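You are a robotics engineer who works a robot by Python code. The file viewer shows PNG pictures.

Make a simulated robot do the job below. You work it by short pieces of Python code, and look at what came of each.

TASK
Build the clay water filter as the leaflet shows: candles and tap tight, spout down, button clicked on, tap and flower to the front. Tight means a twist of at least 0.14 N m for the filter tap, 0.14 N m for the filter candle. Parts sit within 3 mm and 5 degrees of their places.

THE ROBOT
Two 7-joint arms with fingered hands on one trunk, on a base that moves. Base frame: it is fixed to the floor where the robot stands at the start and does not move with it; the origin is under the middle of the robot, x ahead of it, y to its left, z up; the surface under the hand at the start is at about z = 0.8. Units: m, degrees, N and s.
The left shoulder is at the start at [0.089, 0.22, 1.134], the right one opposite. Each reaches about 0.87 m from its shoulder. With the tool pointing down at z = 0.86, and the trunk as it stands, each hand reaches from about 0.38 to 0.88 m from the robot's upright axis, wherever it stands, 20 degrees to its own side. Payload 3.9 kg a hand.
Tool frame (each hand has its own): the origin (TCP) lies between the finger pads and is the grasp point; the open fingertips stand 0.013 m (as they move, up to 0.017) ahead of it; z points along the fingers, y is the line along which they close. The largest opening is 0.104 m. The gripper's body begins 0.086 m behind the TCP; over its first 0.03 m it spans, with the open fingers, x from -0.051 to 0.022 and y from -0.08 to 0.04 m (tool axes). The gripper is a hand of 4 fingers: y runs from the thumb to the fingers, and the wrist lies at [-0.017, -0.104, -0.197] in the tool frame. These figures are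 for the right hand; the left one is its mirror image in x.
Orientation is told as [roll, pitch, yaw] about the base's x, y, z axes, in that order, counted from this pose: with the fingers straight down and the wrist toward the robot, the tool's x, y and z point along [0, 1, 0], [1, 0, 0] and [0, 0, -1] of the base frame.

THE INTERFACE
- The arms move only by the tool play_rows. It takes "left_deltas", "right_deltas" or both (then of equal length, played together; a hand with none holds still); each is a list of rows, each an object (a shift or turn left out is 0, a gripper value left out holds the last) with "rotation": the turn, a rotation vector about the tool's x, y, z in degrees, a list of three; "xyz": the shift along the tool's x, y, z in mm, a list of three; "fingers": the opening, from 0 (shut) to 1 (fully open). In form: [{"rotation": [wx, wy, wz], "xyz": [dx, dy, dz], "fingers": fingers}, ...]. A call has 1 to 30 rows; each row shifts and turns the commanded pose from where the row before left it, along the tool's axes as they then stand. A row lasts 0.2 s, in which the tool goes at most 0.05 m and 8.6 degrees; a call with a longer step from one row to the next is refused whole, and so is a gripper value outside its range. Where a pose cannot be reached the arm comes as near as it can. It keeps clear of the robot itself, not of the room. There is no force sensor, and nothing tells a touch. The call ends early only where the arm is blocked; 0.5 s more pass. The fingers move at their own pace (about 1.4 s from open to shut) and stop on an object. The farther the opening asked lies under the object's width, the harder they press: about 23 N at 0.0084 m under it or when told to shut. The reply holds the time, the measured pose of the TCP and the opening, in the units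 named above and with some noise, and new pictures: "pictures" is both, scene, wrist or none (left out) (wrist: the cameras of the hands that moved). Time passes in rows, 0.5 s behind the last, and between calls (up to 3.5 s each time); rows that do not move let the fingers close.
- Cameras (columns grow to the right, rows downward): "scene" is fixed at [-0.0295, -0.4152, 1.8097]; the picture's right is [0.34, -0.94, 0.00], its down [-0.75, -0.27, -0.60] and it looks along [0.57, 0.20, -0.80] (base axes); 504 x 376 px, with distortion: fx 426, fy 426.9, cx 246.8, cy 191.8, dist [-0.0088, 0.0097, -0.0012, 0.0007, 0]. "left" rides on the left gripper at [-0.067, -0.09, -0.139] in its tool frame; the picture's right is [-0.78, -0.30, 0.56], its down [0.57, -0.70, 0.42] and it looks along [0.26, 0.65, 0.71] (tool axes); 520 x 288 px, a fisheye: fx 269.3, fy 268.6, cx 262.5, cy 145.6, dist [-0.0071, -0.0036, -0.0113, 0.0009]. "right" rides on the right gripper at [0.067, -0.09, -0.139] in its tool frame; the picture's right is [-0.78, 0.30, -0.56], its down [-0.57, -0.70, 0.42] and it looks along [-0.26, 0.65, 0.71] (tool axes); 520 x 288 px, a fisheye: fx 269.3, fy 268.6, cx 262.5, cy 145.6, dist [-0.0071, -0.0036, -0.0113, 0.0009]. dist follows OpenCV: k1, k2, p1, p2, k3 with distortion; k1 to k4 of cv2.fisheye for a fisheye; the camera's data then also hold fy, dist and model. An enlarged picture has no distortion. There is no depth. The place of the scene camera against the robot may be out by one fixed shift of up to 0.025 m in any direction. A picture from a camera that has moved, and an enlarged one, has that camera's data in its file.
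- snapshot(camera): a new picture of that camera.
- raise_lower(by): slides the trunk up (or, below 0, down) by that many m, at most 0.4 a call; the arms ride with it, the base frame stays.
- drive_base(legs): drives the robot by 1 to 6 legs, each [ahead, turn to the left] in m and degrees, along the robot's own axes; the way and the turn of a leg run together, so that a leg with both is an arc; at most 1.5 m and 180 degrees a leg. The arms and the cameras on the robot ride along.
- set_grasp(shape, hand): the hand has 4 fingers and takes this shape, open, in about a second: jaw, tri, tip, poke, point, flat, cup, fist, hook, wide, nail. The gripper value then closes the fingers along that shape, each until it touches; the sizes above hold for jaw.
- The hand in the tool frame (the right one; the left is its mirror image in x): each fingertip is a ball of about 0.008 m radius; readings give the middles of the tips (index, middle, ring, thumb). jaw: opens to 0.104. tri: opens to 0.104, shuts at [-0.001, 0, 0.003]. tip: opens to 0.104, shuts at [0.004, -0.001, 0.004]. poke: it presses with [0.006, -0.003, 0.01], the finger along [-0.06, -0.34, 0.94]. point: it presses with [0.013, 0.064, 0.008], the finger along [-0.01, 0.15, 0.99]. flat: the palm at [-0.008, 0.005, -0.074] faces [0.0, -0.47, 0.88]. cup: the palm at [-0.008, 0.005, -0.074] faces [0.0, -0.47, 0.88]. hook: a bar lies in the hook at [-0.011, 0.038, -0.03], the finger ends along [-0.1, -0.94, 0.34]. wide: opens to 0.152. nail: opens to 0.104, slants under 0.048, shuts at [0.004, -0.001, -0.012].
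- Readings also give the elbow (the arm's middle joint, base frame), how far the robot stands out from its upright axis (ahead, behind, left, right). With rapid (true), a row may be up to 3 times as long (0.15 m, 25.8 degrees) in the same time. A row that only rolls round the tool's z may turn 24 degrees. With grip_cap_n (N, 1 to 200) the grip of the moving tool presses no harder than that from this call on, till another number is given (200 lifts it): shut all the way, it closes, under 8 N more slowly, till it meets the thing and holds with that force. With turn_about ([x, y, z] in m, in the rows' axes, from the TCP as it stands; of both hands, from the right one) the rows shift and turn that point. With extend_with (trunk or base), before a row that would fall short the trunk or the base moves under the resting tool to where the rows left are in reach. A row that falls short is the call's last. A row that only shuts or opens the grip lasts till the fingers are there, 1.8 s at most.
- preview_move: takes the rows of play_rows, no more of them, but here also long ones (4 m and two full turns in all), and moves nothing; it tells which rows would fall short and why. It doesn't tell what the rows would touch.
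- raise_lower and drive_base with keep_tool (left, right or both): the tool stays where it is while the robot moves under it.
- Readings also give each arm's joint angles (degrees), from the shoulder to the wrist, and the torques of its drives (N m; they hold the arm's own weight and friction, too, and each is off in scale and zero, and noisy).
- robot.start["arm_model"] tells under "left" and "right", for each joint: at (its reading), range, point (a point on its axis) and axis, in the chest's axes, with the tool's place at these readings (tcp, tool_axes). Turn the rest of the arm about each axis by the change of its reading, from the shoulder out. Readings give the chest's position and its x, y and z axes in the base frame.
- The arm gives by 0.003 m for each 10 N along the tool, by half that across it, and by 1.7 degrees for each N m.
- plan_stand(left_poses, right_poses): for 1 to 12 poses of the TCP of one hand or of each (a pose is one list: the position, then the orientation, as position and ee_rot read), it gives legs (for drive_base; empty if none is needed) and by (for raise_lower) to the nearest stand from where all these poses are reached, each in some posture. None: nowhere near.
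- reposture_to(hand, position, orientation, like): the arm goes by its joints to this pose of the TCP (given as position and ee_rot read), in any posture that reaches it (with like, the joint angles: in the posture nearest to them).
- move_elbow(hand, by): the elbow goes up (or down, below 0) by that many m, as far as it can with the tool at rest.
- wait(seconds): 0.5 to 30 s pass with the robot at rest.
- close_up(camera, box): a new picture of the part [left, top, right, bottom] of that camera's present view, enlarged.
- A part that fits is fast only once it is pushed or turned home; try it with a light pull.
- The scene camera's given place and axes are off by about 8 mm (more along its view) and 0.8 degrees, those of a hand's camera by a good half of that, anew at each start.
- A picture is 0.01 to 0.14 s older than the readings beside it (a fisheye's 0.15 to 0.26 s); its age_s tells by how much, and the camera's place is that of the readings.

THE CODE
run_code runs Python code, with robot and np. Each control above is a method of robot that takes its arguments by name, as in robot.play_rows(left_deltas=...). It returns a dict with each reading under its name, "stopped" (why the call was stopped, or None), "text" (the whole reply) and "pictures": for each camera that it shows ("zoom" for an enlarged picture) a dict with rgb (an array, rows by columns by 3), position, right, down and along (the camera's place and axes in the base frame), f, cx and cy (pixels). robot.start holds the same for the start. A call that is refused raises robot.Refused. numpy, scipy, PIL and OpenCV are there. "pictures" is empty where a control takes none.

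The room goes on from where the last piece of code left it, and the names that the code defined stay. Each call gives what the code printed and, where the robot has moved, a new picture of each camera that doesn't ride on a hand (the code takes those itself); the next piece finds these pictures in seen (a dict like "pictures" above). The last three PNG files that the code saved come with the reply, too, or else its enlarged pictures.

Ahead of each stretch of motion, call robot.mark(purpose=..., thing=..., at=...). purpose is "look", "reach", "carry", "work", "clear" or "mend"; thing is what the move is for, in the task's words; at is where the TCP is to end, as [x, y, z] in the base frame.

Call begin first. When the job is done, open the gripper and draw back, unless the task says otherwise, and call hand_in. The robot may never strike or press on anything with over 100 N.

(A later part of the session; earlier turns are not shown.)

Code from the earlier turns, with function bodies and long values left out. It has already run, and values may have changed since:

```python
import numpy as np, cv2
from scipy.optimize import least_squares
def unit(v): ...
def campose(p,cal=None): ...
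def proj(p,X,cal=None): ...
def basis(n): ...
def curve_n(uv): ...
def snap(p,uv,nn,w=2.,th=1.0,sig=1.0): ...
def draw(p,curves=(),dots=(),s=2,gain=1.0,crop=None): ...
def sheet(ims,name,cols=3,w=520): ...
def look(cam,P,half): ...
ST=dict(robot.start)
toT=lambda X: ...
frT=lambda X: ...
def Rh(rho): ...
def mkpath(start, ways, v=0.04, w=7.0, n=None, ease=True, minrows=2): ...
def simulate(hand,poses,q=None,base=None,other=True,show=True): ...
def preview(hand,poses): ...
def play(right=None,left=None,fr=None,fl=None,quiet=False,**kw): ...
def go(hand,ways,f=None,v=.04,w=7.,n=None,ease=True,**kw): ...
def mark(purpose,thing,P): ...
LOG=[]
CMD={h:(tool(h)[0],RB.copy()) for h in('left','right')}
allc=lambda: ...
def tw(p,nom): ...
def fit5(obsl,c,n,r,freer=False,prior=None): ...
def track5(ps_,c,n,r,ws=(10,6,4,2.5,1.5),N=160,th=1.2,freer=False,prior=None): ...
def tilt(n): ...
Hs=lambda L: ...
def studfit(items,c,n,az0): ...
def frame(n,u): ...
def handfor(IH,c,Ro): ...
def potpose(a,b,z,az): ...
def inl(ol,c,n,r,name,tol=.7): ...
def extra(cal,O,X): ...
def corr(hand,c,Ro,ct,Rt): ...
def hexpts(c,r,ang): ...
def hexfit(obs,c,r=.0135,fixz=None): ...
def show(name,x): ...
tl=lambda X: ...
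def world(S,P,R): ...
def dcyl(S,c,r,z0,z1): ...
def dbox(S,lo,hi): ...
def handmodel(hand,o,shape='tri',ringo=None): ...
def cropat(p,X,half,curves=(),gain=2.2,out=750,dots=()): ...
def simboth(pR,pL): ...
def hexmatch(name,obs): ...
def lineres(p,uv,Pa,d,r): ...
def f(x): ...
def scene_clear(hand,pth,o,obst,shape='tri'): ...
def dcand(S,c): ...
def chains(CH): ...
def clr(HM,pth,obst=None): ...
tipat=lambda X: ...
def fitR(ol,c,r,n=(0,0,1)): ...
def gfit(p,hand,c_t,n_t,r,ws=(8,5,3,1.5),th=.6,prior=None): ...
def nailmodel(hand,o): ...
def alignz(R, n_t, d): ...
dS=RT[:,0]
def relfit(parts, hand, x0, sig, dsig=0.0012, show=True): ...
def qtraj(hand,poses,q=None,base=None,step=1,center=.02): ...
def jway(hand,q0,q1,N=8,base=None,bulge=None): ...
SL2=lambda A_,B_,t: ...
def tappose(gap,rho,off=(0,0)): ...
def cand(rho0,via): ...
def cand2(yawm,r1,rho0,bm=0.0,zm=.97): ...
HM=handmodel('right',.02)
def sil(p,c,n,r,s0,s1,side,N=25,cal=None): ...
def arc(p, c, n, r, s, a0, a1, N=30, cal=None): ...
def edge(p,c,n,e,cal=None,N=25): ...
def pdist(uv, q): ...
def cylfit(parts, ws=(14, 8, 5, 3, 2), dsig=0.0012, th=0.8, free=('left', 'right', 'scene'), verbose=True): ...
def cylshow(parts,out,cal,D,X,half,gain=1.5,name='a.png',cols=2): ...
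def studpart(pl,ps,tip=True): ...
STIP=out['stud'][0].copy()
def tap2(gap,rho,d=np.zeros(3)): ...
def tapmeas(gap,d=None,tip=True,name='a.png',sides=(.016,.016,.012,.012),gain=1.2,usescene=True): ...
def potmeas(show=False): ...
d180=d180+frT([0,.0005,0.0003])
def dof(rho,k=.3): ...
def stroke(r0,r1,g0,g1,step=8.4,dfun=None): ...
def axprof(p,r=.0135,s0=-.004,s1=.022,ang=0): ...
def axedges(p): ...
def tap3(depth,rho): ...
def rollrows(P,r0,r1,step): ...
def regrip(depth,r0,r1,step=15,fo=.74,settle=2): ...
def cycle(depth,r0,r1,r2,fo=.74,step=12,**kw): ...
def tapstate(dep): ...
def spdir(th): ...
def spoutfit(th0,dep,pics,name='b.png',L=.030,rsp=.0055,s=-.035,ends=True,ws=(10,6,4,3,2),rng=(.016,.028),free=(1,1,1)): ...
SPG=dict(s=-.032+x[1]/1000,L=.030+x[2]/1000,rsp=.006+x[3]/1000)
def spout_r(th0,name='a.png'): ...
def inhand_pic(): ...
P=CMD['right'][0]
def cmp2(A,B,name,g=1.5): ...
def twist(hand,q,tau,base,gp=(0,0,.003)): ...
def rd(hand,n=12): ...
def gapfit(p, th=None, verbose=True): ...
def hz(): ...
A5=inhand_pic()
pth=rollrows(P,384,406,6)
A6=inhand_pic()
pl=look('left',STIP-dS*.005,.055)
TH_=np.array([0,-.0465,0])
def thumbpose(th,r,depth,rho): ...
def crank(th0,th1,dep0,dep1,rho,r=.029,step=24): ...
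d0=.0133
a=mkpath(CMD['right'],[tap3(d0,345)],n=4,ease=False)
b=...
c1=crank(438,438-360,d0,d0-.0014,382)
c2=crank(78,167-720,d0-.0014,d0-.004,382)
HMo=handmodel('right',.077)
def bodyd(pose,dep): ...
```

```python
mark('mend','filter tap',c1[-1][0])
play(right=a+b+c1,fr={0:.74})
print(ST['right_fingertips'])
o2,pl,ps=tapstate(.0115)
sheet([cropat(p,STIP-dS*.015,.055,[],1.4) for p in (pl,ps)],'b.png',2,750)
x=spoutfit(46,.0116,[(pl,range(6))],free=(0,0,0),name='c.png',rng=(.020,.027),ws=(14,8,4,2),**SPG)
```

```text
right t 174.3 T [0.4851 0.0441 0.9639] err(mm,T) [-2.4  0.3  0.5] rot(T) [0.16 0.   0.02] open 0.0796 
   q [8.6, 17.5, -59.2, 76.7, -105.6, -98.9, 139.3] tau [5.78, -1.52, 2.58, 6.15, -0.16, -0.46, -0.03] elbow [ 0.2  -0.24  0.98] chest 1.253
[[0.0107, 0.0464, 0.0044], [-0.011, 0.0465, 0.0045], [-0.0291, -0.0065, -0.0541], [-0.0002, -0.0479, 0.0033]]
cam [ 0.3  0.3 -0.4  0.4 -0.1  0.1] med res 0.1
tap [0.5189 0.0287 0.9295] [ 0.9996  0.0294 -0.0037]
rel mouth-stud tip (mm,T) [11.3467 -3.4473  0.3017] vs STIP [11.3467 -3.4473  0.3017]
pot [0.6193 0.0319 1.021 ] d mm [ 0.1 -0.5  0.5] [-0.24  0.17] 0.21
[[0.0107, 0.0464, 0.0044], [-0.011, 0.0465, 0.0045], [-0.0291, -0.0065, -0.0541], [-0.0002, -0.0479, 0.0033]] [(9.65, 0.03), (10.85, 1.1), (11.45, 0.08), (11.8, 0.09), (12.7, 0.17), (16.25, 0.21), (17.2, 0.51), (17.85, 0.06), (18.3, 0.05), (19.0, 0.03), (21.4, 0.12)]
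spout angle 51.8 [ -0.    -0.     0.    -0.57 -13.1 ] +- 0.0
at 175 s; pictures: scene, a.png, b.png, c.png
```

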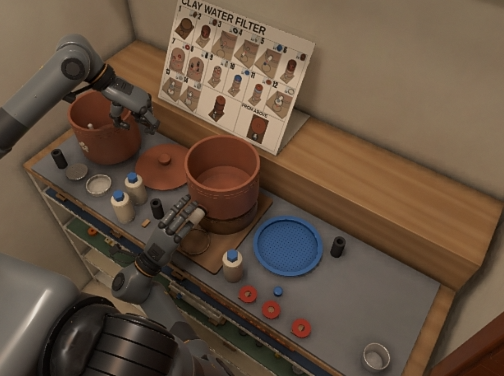

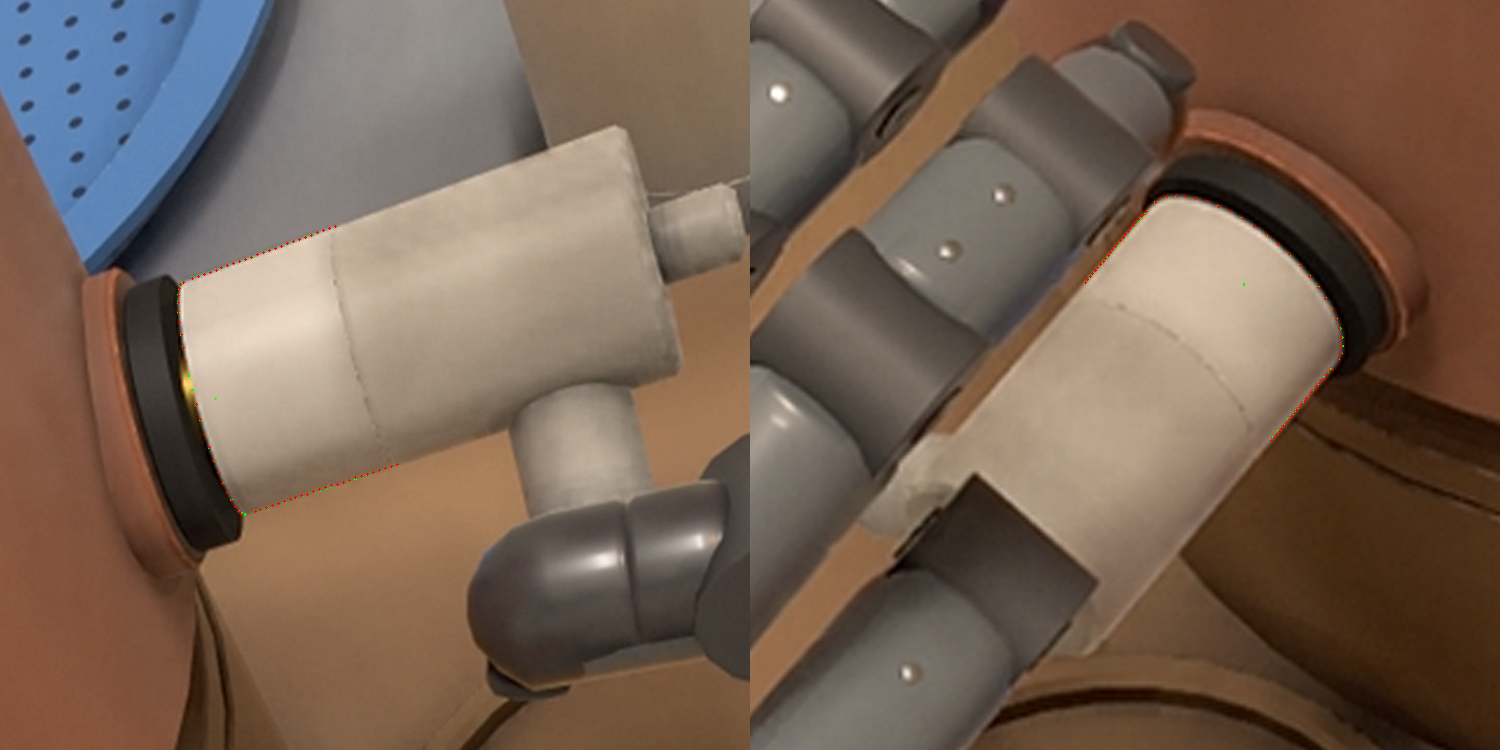

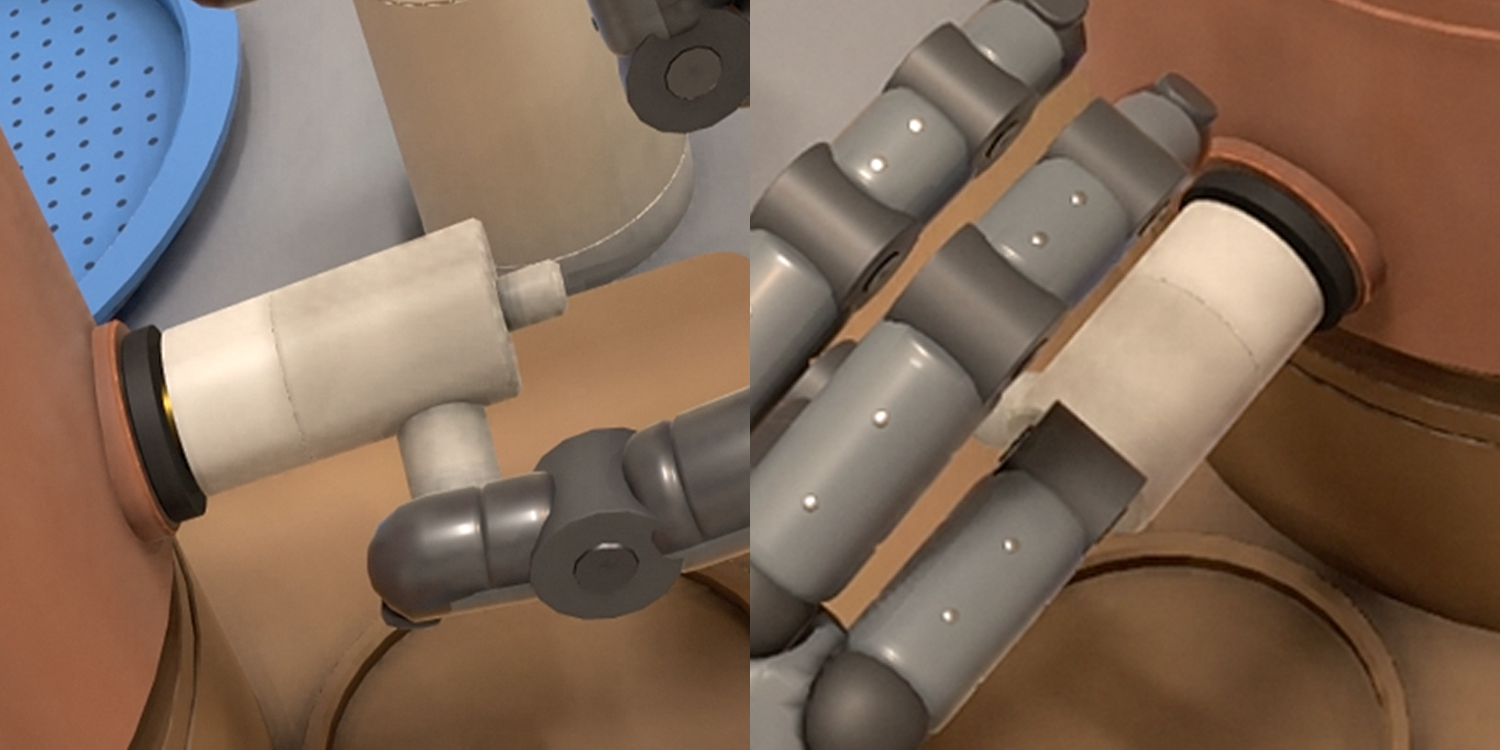

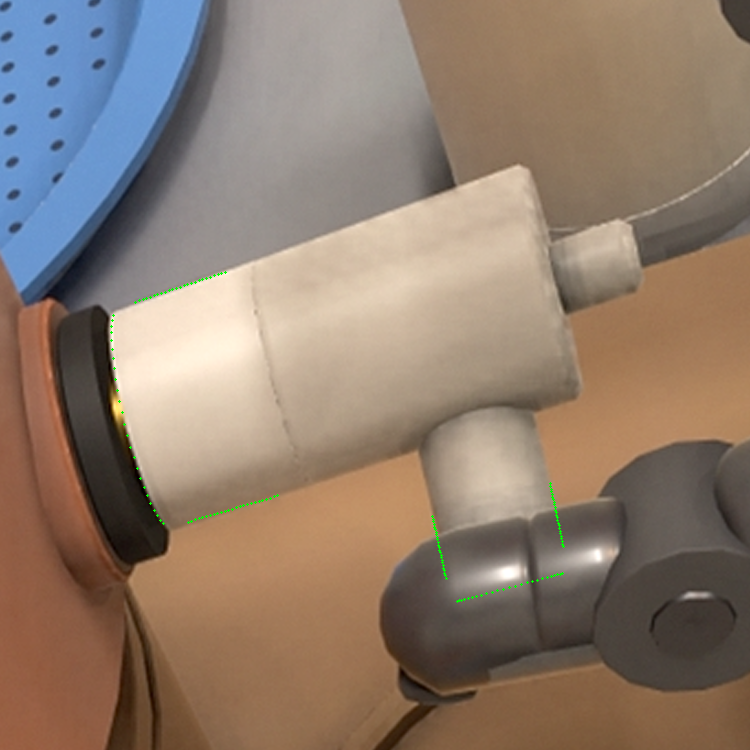

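```python
AXO=frT([0,-.0042,0])
def thumbpose(th,r,depth,rho):
    P0,R=tap3(depth,rho); return (P0+AXO+spdir(th)*r-R@np.array([0,-.0478,0]),R)
c2=crank(78,172-720,.0112,.0086,382)
mark('mend','filter tap',c2[-1][0])
play(right=c2)
o2,pl,ps=tapstate(.0086)
sheet([cropat(p,STIP-dS*.015,.055,[],1.4) for p in (pl,ps)],'b.png',2,750)
```

```text
right t 181.7 T [0.4813 0.0141 1.0003] err(mm,T) [-3.  -0.6  0.9] rot(T) [ 0.22 -0.02  0.07] open 0.0785 
   q [6.0, 24.7, -58.1, 89.2, -104.8, -96.5, 134.7] tau [5.26, -0.26, 2.22, 6.72, -0.27, -0.15, 0.03] elbow [ 0.19 -0.28  0.98] chest 1.253
cam [ 3.6  0.2 -3.9  0.1 -0.1  0. ] med res 0.5
tap [0.5157 0.03   0.9296] [0.9606 0.2099 0.1822]
rel mouth-stud tip (mm,T) [ 8.1724 -2.1225  0.4572] vs STIP [ 8.1724 -2.1225  0.4572]
pot [0.6193 0.0324 1.0202] d mm [ 0.1 -0.  -0.3] [0.07 0.04] 0.23
[[0.0107, 0.0464, 0.0044], [-0.011, 0.0465, 0.0045], [-0.0291, -0.0065, -0.0541], [0.001, -0.0455, 0.0026]] [(7.45, 1.19), (10.9, 0.15), (11.9, 0.08), (15.4, 0.22), (16.35, 0.54), (17.0, 0.1), (17.45, 0.06), (17.95, 0.03), (20.45, 0.13), (21.15, 0.08)]
at 183 s; pictures: scene, a.png, b.png
```

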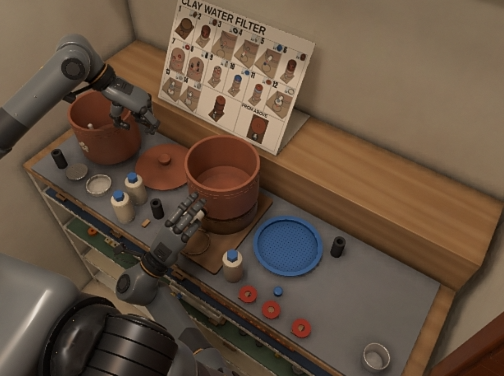

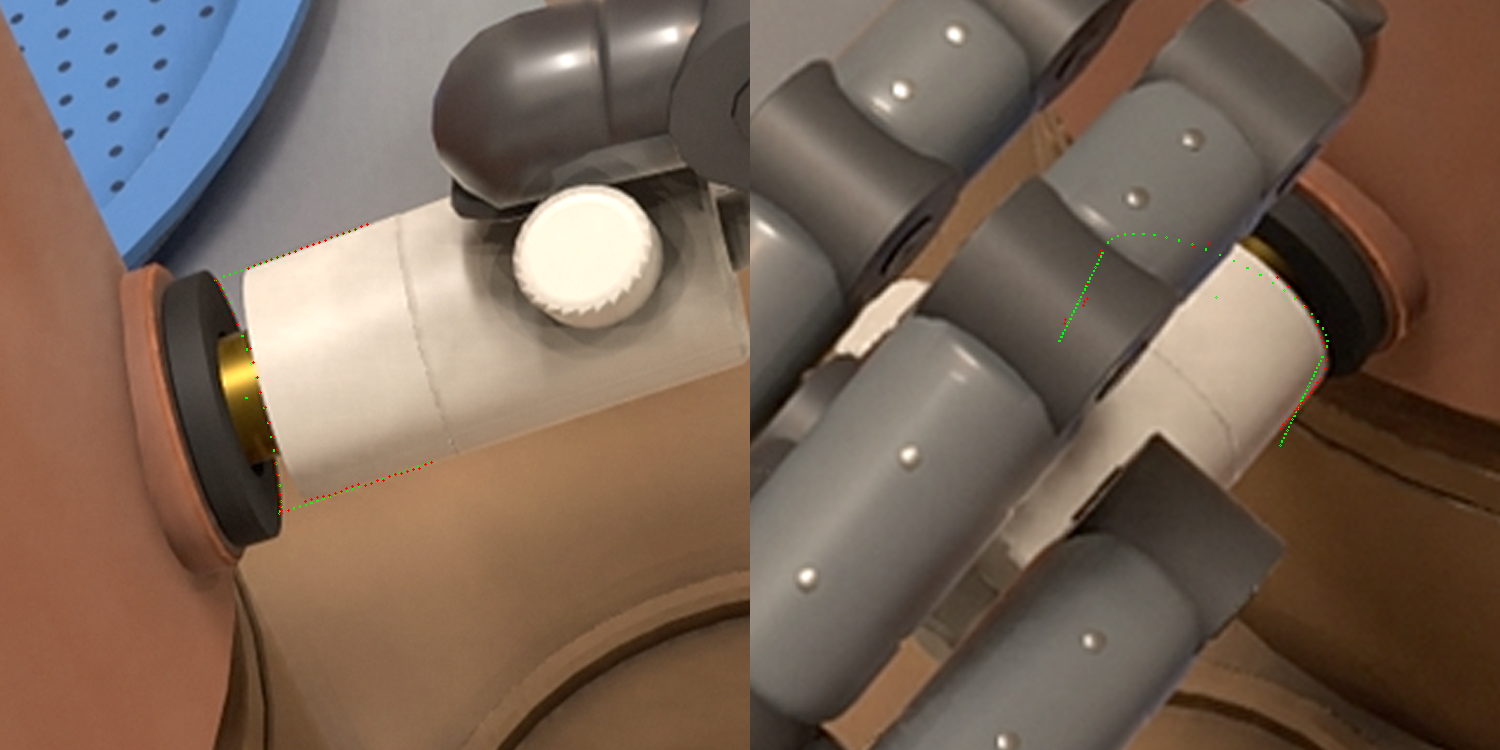

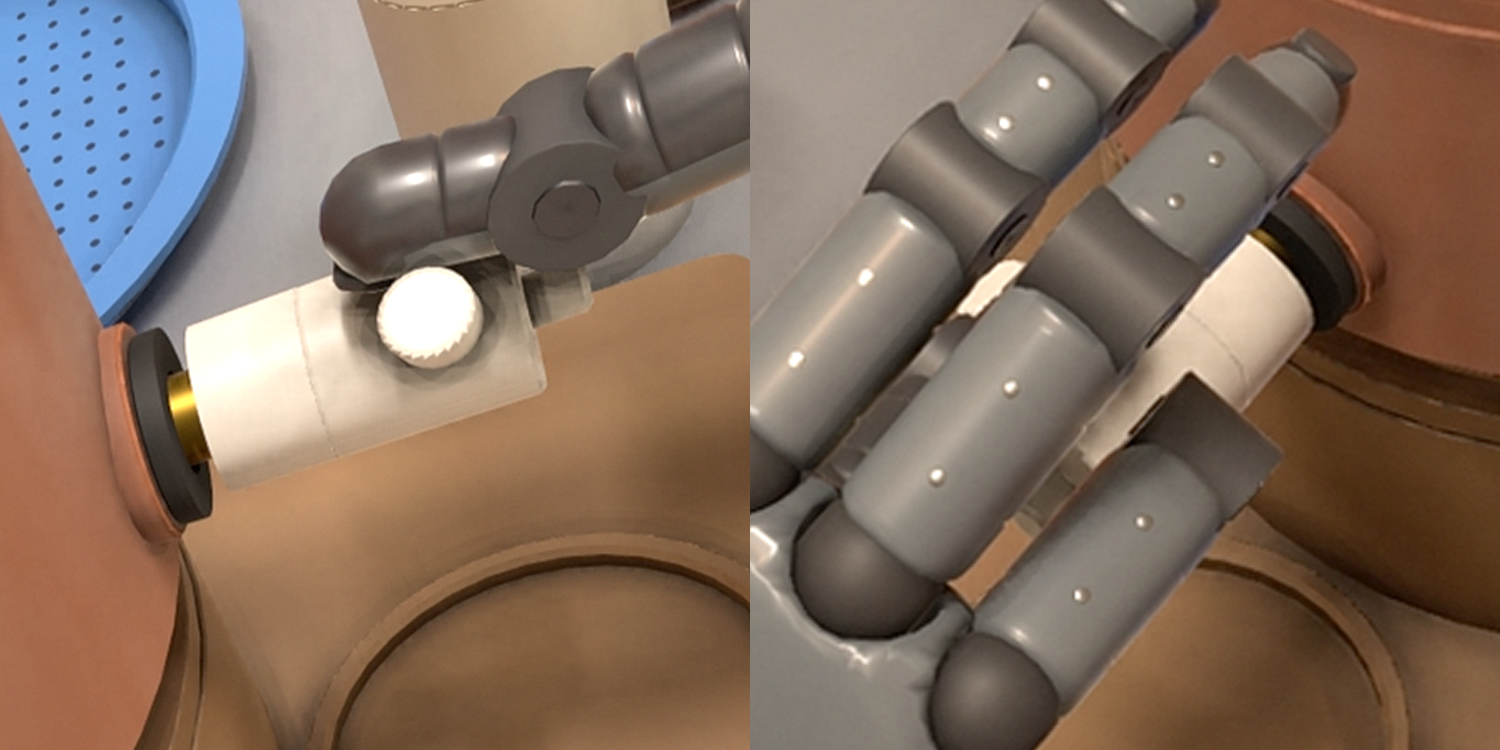

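```python
x=spoutfit(130,.0076,[(pl,(2,3,4,5))],free=(1,0,0),name='c.png',rng=(.020,.027),ws=(18,10,6,4,2),**SPG)
rho=390
pth=[thumbpose(th,r,.008,ro) for th,r,ro in[(178,.037,382),(172,.047,383),(150,.050,384),(122,.050,386),(94,.050,387),(68,.049,388),(45,.048,389),(33,.0478,390),(30,.0478,390)]]
print(min(bodyd((p[0]-AXO,p[1]),.008) for p in pth)); preview('right',pth)
mark('mend','filter tap',pth[-1][0])
play(right=pth+[pth[-1]],fr={len(pth)-1:.42,len(pth):0},settle=0,grip_cap_n=15)
print(ST['right_fingertips'])
pl=look('left',STIP-dS*.005,.055); ps=look('scene',STIP-dS*.005,.055)
sheet([cropat(p,STIP-dS*.015,.055,[],1.4) for p in (pl,ps)],'b.png',2,750)
```

```text
spout angle 125.2 [  0.08   0.     0.    -2.56 -10.37] +- 0.43
0.0062790670886491064
preview: every row is in reach
right 
right t 187.2 T [0.482  0.028  0.9269] err(mm,T) [-1.7 -0.6  0.6] rot(T) [ 0.05  0.03 -0.12] open 0.0159 
   q [7.1, 14.3, -58.4, 69.1, -103.5, -103.1, 151.9] tau [5.32, -2.31, 0.29, 4.53, -0.24, -0.2, 0.03] elbow [ 0.19 -0.23  0.97] chest 1.2517
[[0.0083, 0.0153, 0.0044], [-0.0112, 0.0121, 0.0033], [-0.0301, -0.0073, -0.0589], [-0.0001, -0.0187, 0.0031]]
at 188 s; pictures: scene, c.png, b.png
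```

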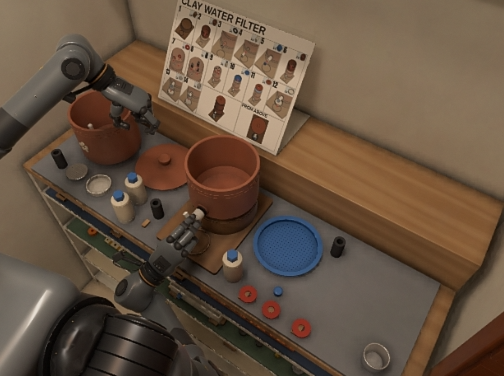

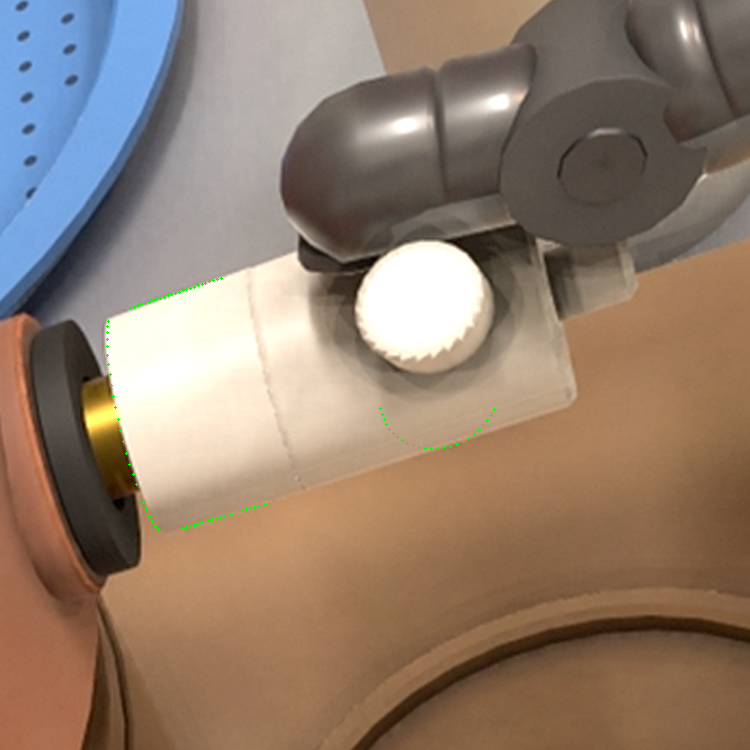

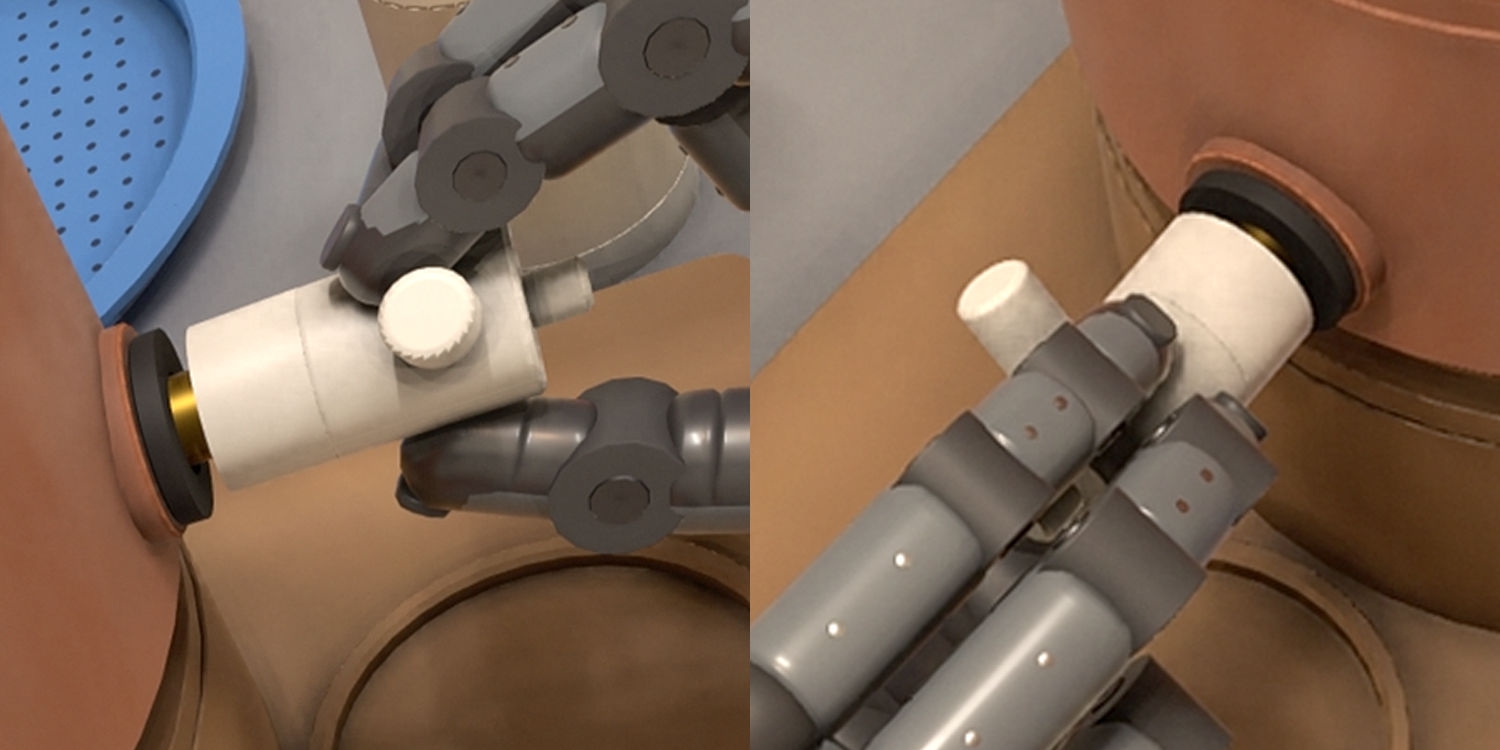

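```python
pth=mkpath(CMD['right'],[(tap3(.0081,365)[0]+frT([0,.0006,0]),Rh(365))],v=.002,w=7)
mark('mend','filter tap',pth[-1][0])
play(right=pth)
o2,pl,ps=tapstate(.008)
x=spoutfit(118,toT(o2['tap'][0]-STIP)[0],[(pl,(0,1,2,3,4,5)),(ps,(0,1,2,3))],free=(.3,0,0),name='c.png',rng=(.023,.028),ws=(18,10,6,4,2),**SPG)
A7=inhand_pic()
```

```text
right t 189.7 T [0.4814 0.031  0.9271] err(mm,T) [-2.4 -2.5  0.8] rot(T) [-0.1  -0.28 -0.17] open 0.0158 
   q [8.4, 22.7, -61.7, 73.7, -109.4, -95.9, 131.1] tau [6.53, -2.0, 1.25, 5.49, -0.52, 0.17, 0.24] elbow [ 0.2  -0.27  0.98] chest 1.2526
cam [-2.1  0.2 -4.7  0.   0.2  0. ] med res 0.1
tap [0.5153 0.031  0.9301] [ 0.9999  0.0092 -0.004 ]
rel mouth-stud tip (mm,T) [ 7.727  -1.1814  0.8888] vs STIP [ 7.727  -1.1814  0.8888]
pot [0.6191 0.0332 1.0202] d mm [-0.2  0.7 -0.3] [0.06 0.04] 0.23
[[0.0083, 0.0153, 0.0044], [-0.0112, 0.0121, 0.0033], [-0.03, -0.0052, -0.063], [-0.0001, -0.0187, 0.0031]] [(7.5, 1.0), (11.05, 0.47), (12.15, 0.13), (15.7, 0.29), (16.65, 0.54), (17.25, 0.1), (17.7, 0.07), (18.25, 0.03), (18.65, 0.03), (20.55, 0.15), (21.3, 0.07)]
spout angle 116.7 [ 0.12  0.   -0.   -0.24 -2.76  0.49  2.33] +- 0.24
at 191 s; pictures: scene, a.png, c.png
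```

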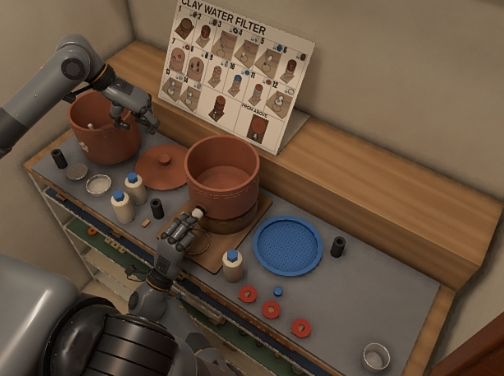

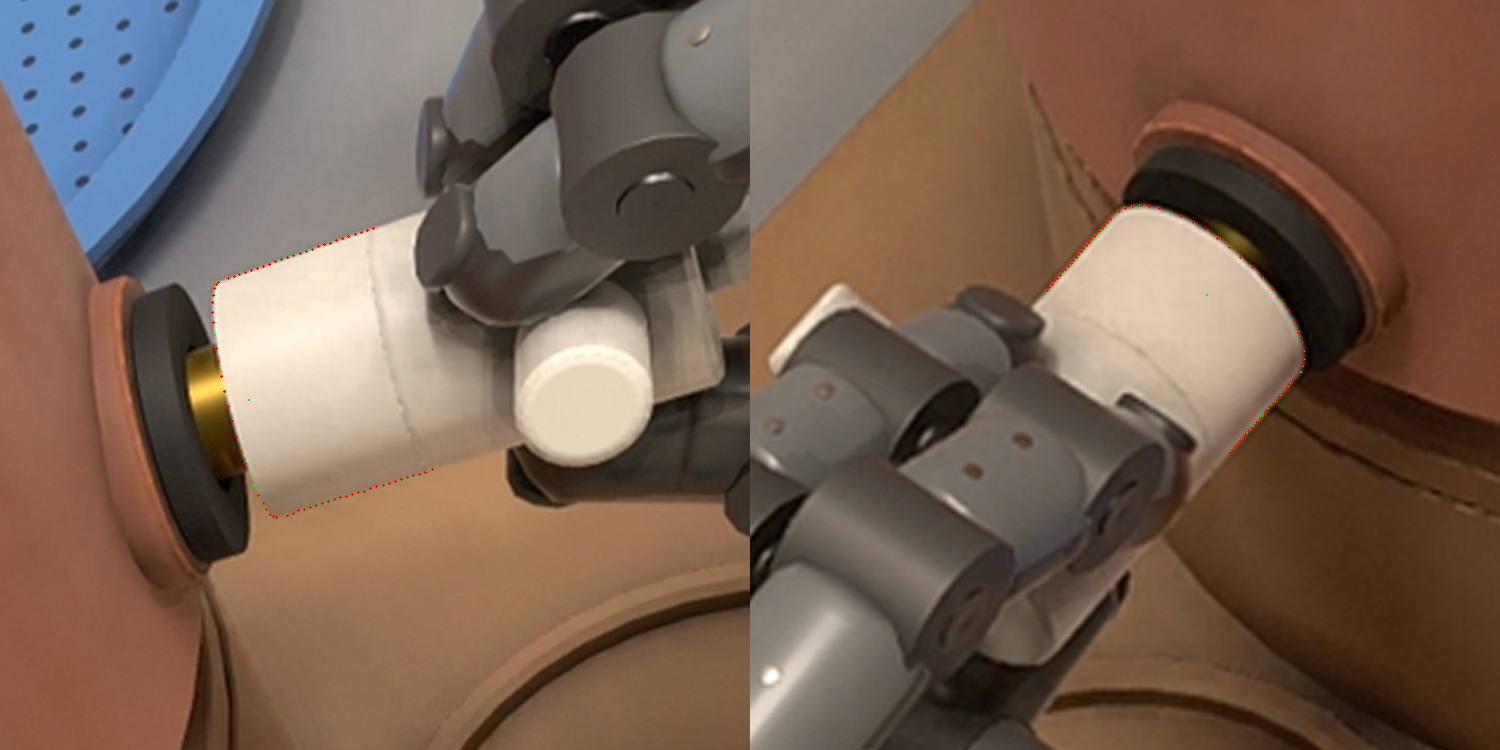

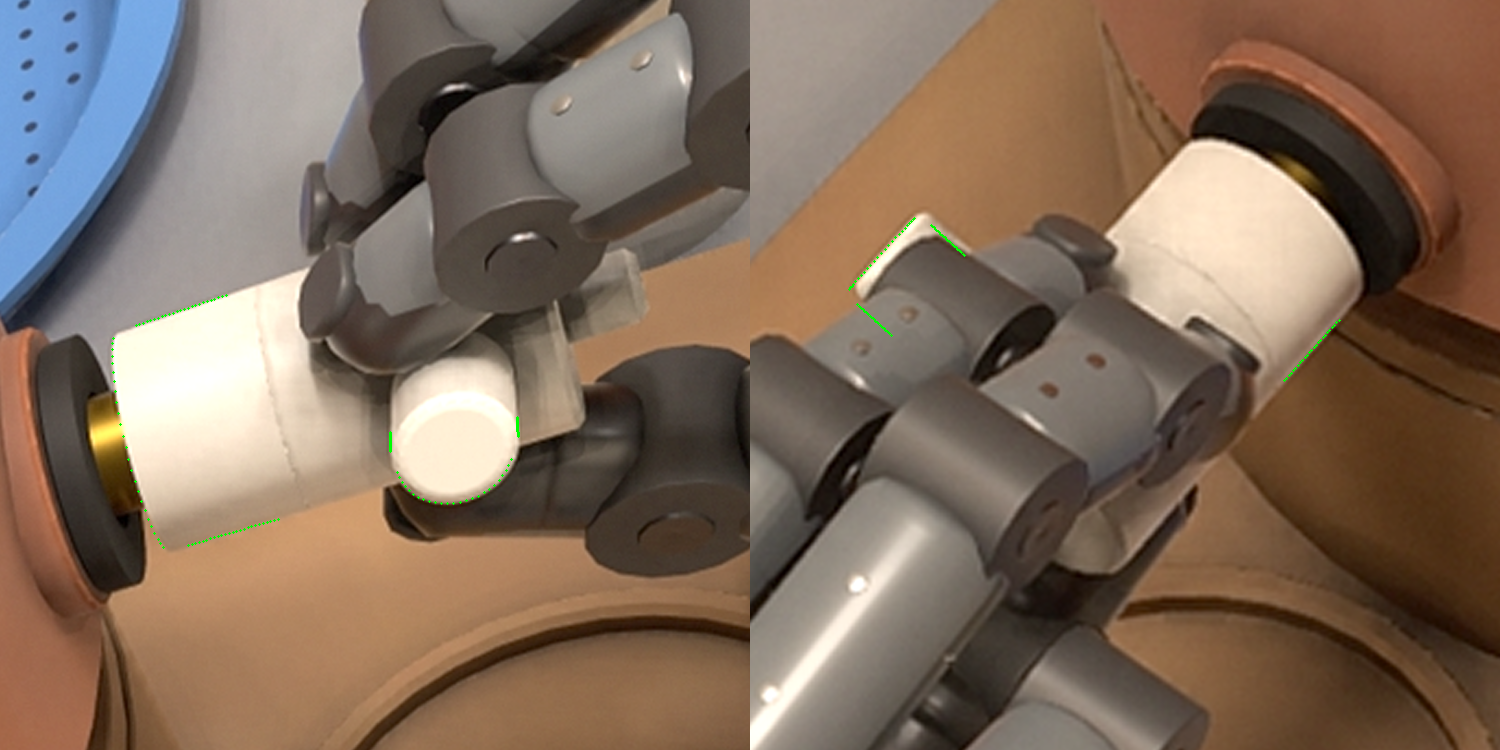

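```python
N=16; sp=np.ones(N); sp[[0,-1]]=.5; t=np.cumsum(sp)/sp.sum()
pth=[]
for x_ in t:
    rho=365+(248-365)*x_; dep=np.interp(x_,[0,.2,.45,1],[.0081,.0076,.0062,.0038])
    pth.append((tap3(dep,rho)[0]+frT([0,.0006*(1-x_)-.0003*x_,0]),Rh(rho)))
mark('mend','filter tap',pth[-1][0])
play(right=pth)
o2,pl,ps=tapstate(.004)
A8=inhand_pic(); cmp2(A7,A8,'b.png')
```

```text
right t 194.8 T [0.478  0.0327 0.9271] err(mm,T) [-1.5  0.2  0.8] rot(T) [ 0.17 -0.14 -0.04] open 0.0167 
   q [1.7, 48.1, -61.0, 116.4, -64.9, -41.2, -8.3] tau [4.62, 2.84, 3.64, 6.89, -0.62, -0.62, 0.08] elbow [ 0.19 -0.39  1.04] chest 1.2522
cam [-2.7  2.1 -5.4 -0.1  0.   0. ] med res 0.1
stud [0.5076 0.0319 0.9292] [ 1.      0.0002 -0.0004]
tap [0.5118 0.0311 0.9291] [ 0.9998 -0.0072  0.0164]
rel mouth-stud tip (mm,T) [ 4.1996 -0.7195 -0.0388] vs STIP [ 4.2173 -1.0126 -0.0467]
pot [0.619  0.0332 1.0202] d mm [-0.2  0.8 -0.3] [0.08 0.03] 0.23
[[0.0083, 0.0143, 0.0039], [-0.0112, 0.0121, 0.0033], [-0.0295, -0.0032, -0.0638], [-0.0004, -0.0193, 0.0025]] [(3.5, 0.92), (4.05, 0.1), (5.05, 0.08), (6.35, 0.07), (8.15, 0.08), (9.5, 0.05), (10.15, 0.05), (11.05, 0.45), (12.15, 0.1), (15.7, 0.27), (16.2, 0.32), (16.7, 0.49), (17.3, 0.1), (17.75, 0.06), (18.35, 0.03), (20.55, 0.14), (21.3, 0.07)]
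at 196 s; pictures: scene, a.png, b.png
```

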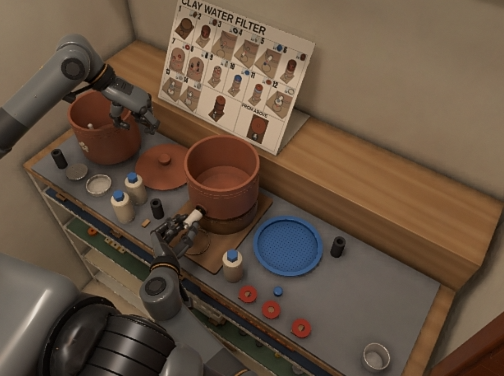

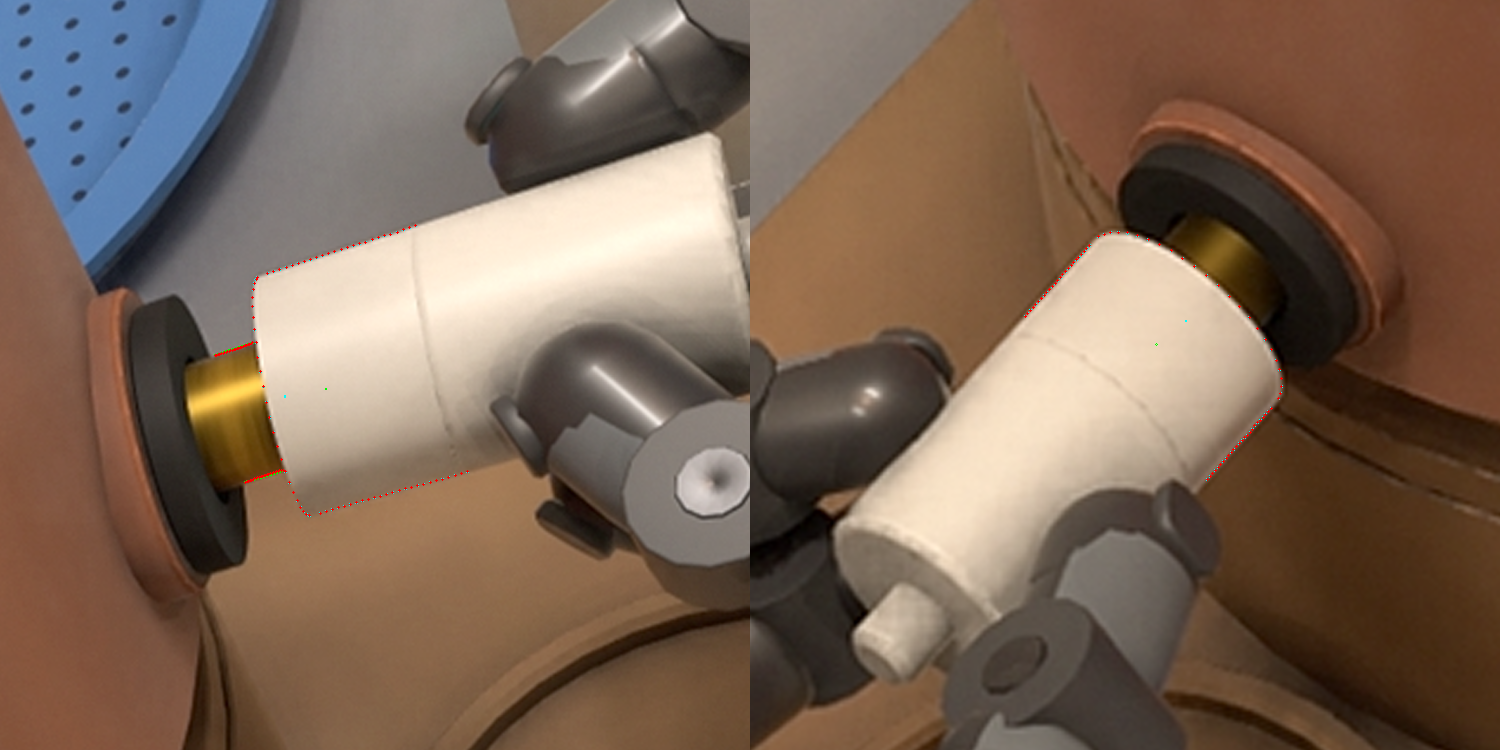

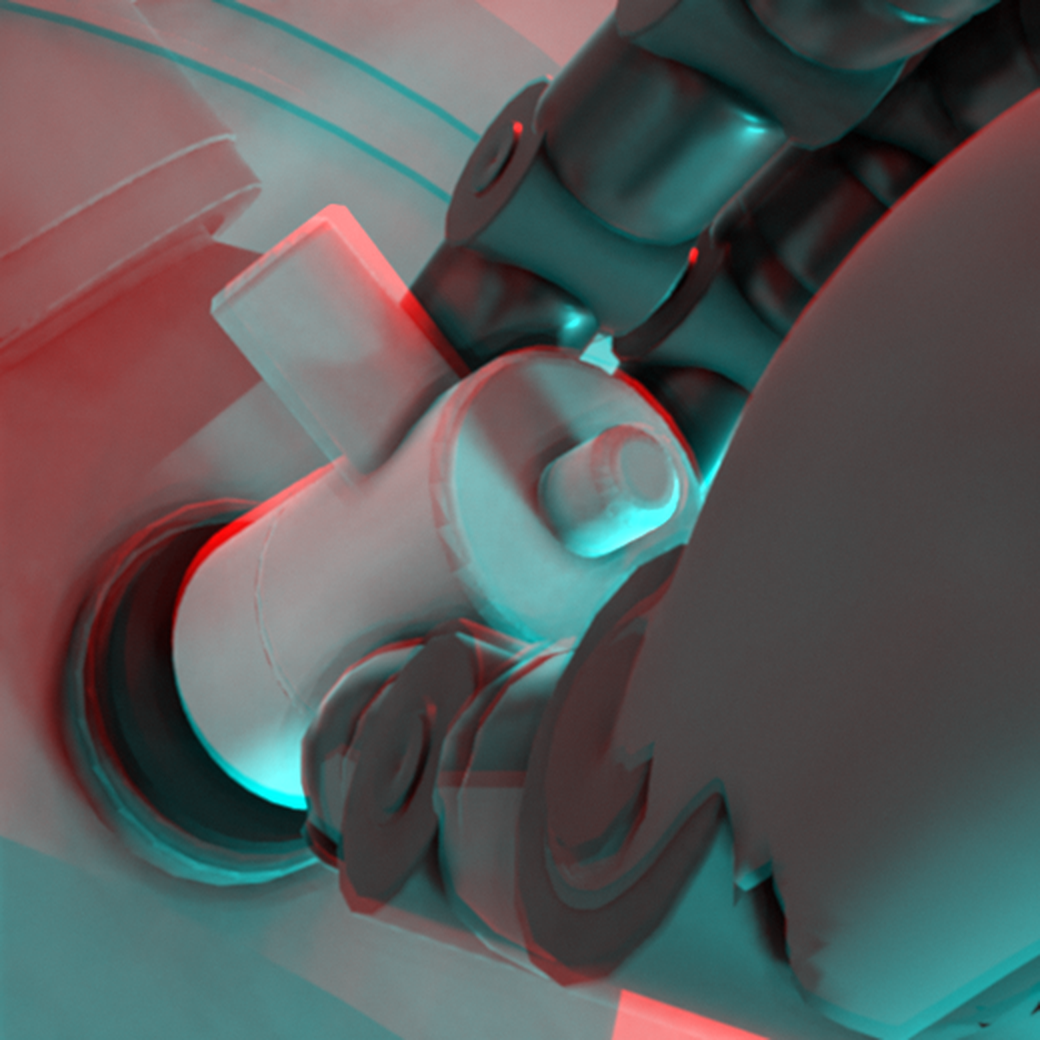

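```python
def tapedges(p,c,n,th,g,N=25):
    u=spdir(th); u=unit(u-n*(u@n)); Lt,s,L=g
    cs=c+n*s
    return [sil(p,c,n,.013,-.022,-.001,1,N),arc(p,c,n,.0128,0,-60,85,N),arc(p,c,n,.0128,-Lt+.0006,100,165,N),arc(p,c,n,.012,-Lt,-50,90,N),
            sil(p,cs,u,.006,.017,.028,1,N),sil(p,cs,u,.006,.017,.028,-1,N),arc(p,cs,u,.0055,L,*((105,255) if (campose(p)[0]-cs)@u>L else (-75,75)),N=N)]
def tapfit(p,c,n,th,g,sg=(.0003,.0003,.0003),sn=1.,ws=(14,9,6,4,2.5,2)):
    e1,e2=basis(n)
    un=lambda x:(c+x[:3]*.003,unit(n+(x[3]*e1+x[4]*e2)*np.radians(sn)),th+x[5]*10,np.array(g)+x[6:]*sg)
    x=np.zeros(9)
    for w in ws:
        D=[]
        for e in tapedges(p,*un(x)): uv=proj(p,e); D.append(snap(p,uv,curve_n(uv),w,.6))
        f=lambda x:np.concatenate([x]+[pdist(proj(p,e),q)/1.5 for e,q in zip(tapedges(p,*un(x),N=60),D) if len(q)>2])
        r=least_squares(f,x,loss='cauchy',f_scale=max(.7,w/5)); x=r.x
    o=un(x); print('c',toT(o[0]),'n',toT(o[1]),'th %.2f'%o[2],'g',o[3],'+- %.2f'%(10*np.sqrt(np.linalg.inv(r.jac.T@r.jac)[5,5])),'med',round(float(np.median(np.abs(r.fun[9:]))),2))
    return o,draw(p,[np.vstack(tapedges(p,*o))],D,s=1.5,gain=1.6)
g=(.042,-.0332,.0298)
oa,ia=tapfit(A7,STIP+frT([.0077,-.0012,-.001]),unit(frT([1,.009,0])),116.7,g,sg=(.001,.0005,.0003),sn=.3)
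ob,ib=tapfit(A8,STIP+frT([.0032,-.0007,-.001]),unit(frT([1,-.007,.012])),-2,oa[3],sg=(.0001,.0001,.0001),sn=.4)
sheet([ia,ib],'a.png',2,780)
```

```text
c [0.513  0.0322 0.9259] n [0.9999 0.0111 0.0015] th 116.82 g [ 0.0442 -0.0332  0.0298] +- 0.52 med 0.08
c [0.5104 0.0307 0.9281] n [ 0.9998 -0.0068  0.0203] th -0.91 g [ 0.0442 -0.0332  0.0299] +- 0.33 med 0.19
at 196 s; pictures: a.png
```

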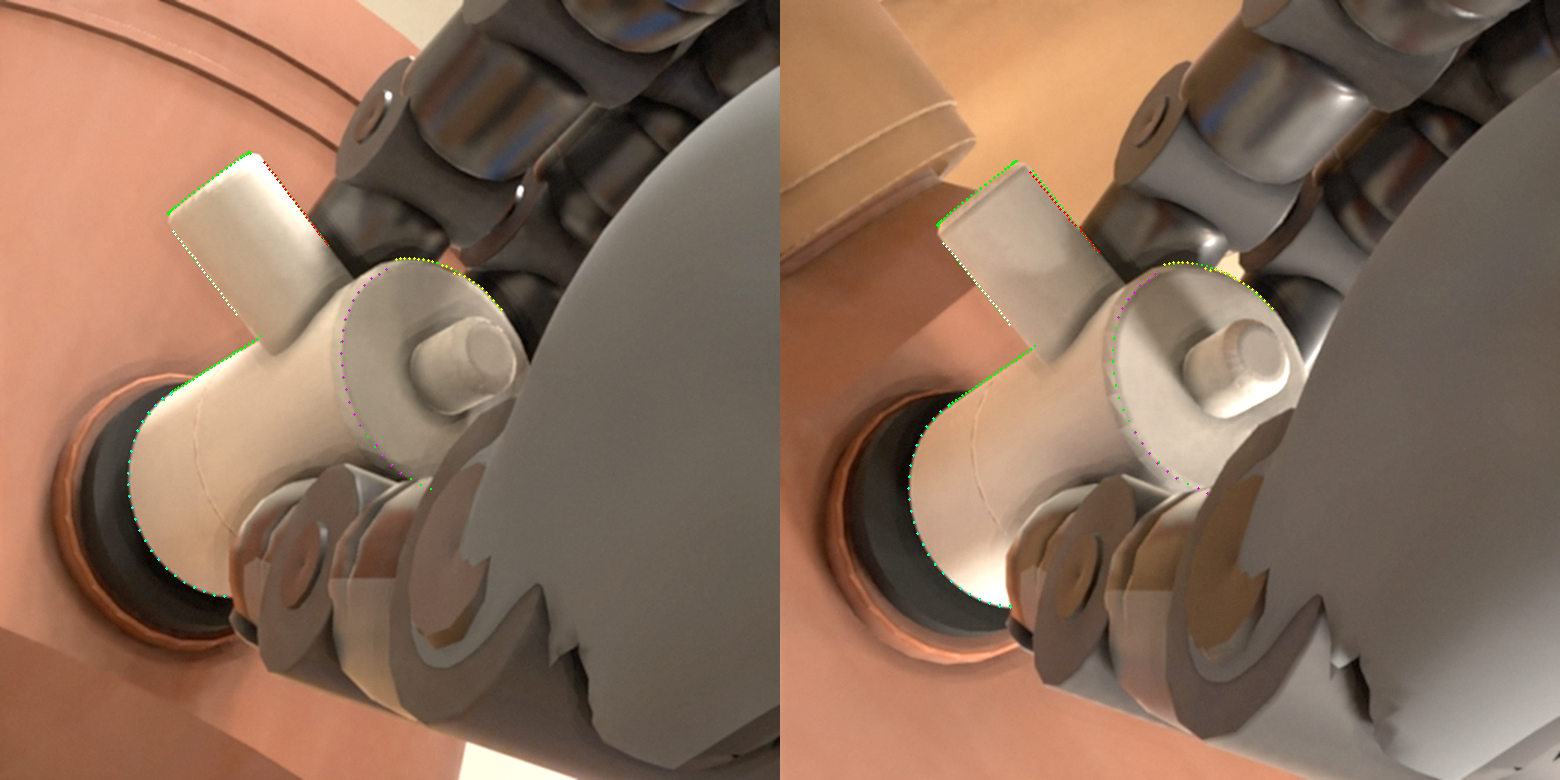

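```python
GT=oa[3]
offs=frT([0,.0003,.0004])
tg=(tap3(.0089,248)[0]+offs,Rh(248))
mark('mend','filter tap',tg[0])
go('right',[tg],v=.002,w=2,n=3)
o2,pl,ps=tapstate(.008)
A9=inhand_pic()
ob,ib=tapfit(A9,ob[0]+dS*.0038,unit(frT([1,0,.005])),-1,GT,sg=(.0001,.0001,.0001),sn=.4); ib.save('b.png')
```

```text
right t 197.4 T [0.4806 0.0328 0.9283] err(mm,T) [-4.  -0.3  1.6] rot(T) [ 0.21 -0.23 -0.  ] open 0.016 
   q [2.1, 48.1, -60.7, 116.2, -64.4, -40.8, -8.3] tau [5.17, 3.6, 5.0, 7.02, -0.63, -0.83, 0.05] elbow [ 0.2  -0.39  1.04] chest 1.2522
cam [-2.4  0.2 -5.4  0.   0.2  0. ] med res 0.08
tap [0.5152 0.0307 0.9301] [ 1.      0.0086 -0.0025]
rel mouth-stud tip (mm,T) [ 7.6759 -1.4151  0.8944] vs STIP [ 7.6759 -1.4151  0.8944]
pot [0.6191 0.0332 1.0202] d mm [-0.2  0.8 -0.3] [0.09 0.04] 0.23
[[0.0083, 0.0143, 0.0039], [-0.0112, 0.0121, 0.0033], [-0.0295, -0.0032, -0.0638], [0.0007, -0.0202, 0.0032]] [(7.4, 0.84), (11.05, 0.49), (12.15, 0.13), (15.7, 0.28), (16.7, 0.5), (17.3, 0.09), (17.75, 0.06), (20.55, 0.15), (21.3, 0.07)]
c [0.5125 0.031  0.9286] n [0.9999 0.012  0.0019] th -0.33 g [ 0.0442 -0.0332  0.0298] +- 0.30 med 0.13
at 198 s; pictures: scene, a.png, b.png
```

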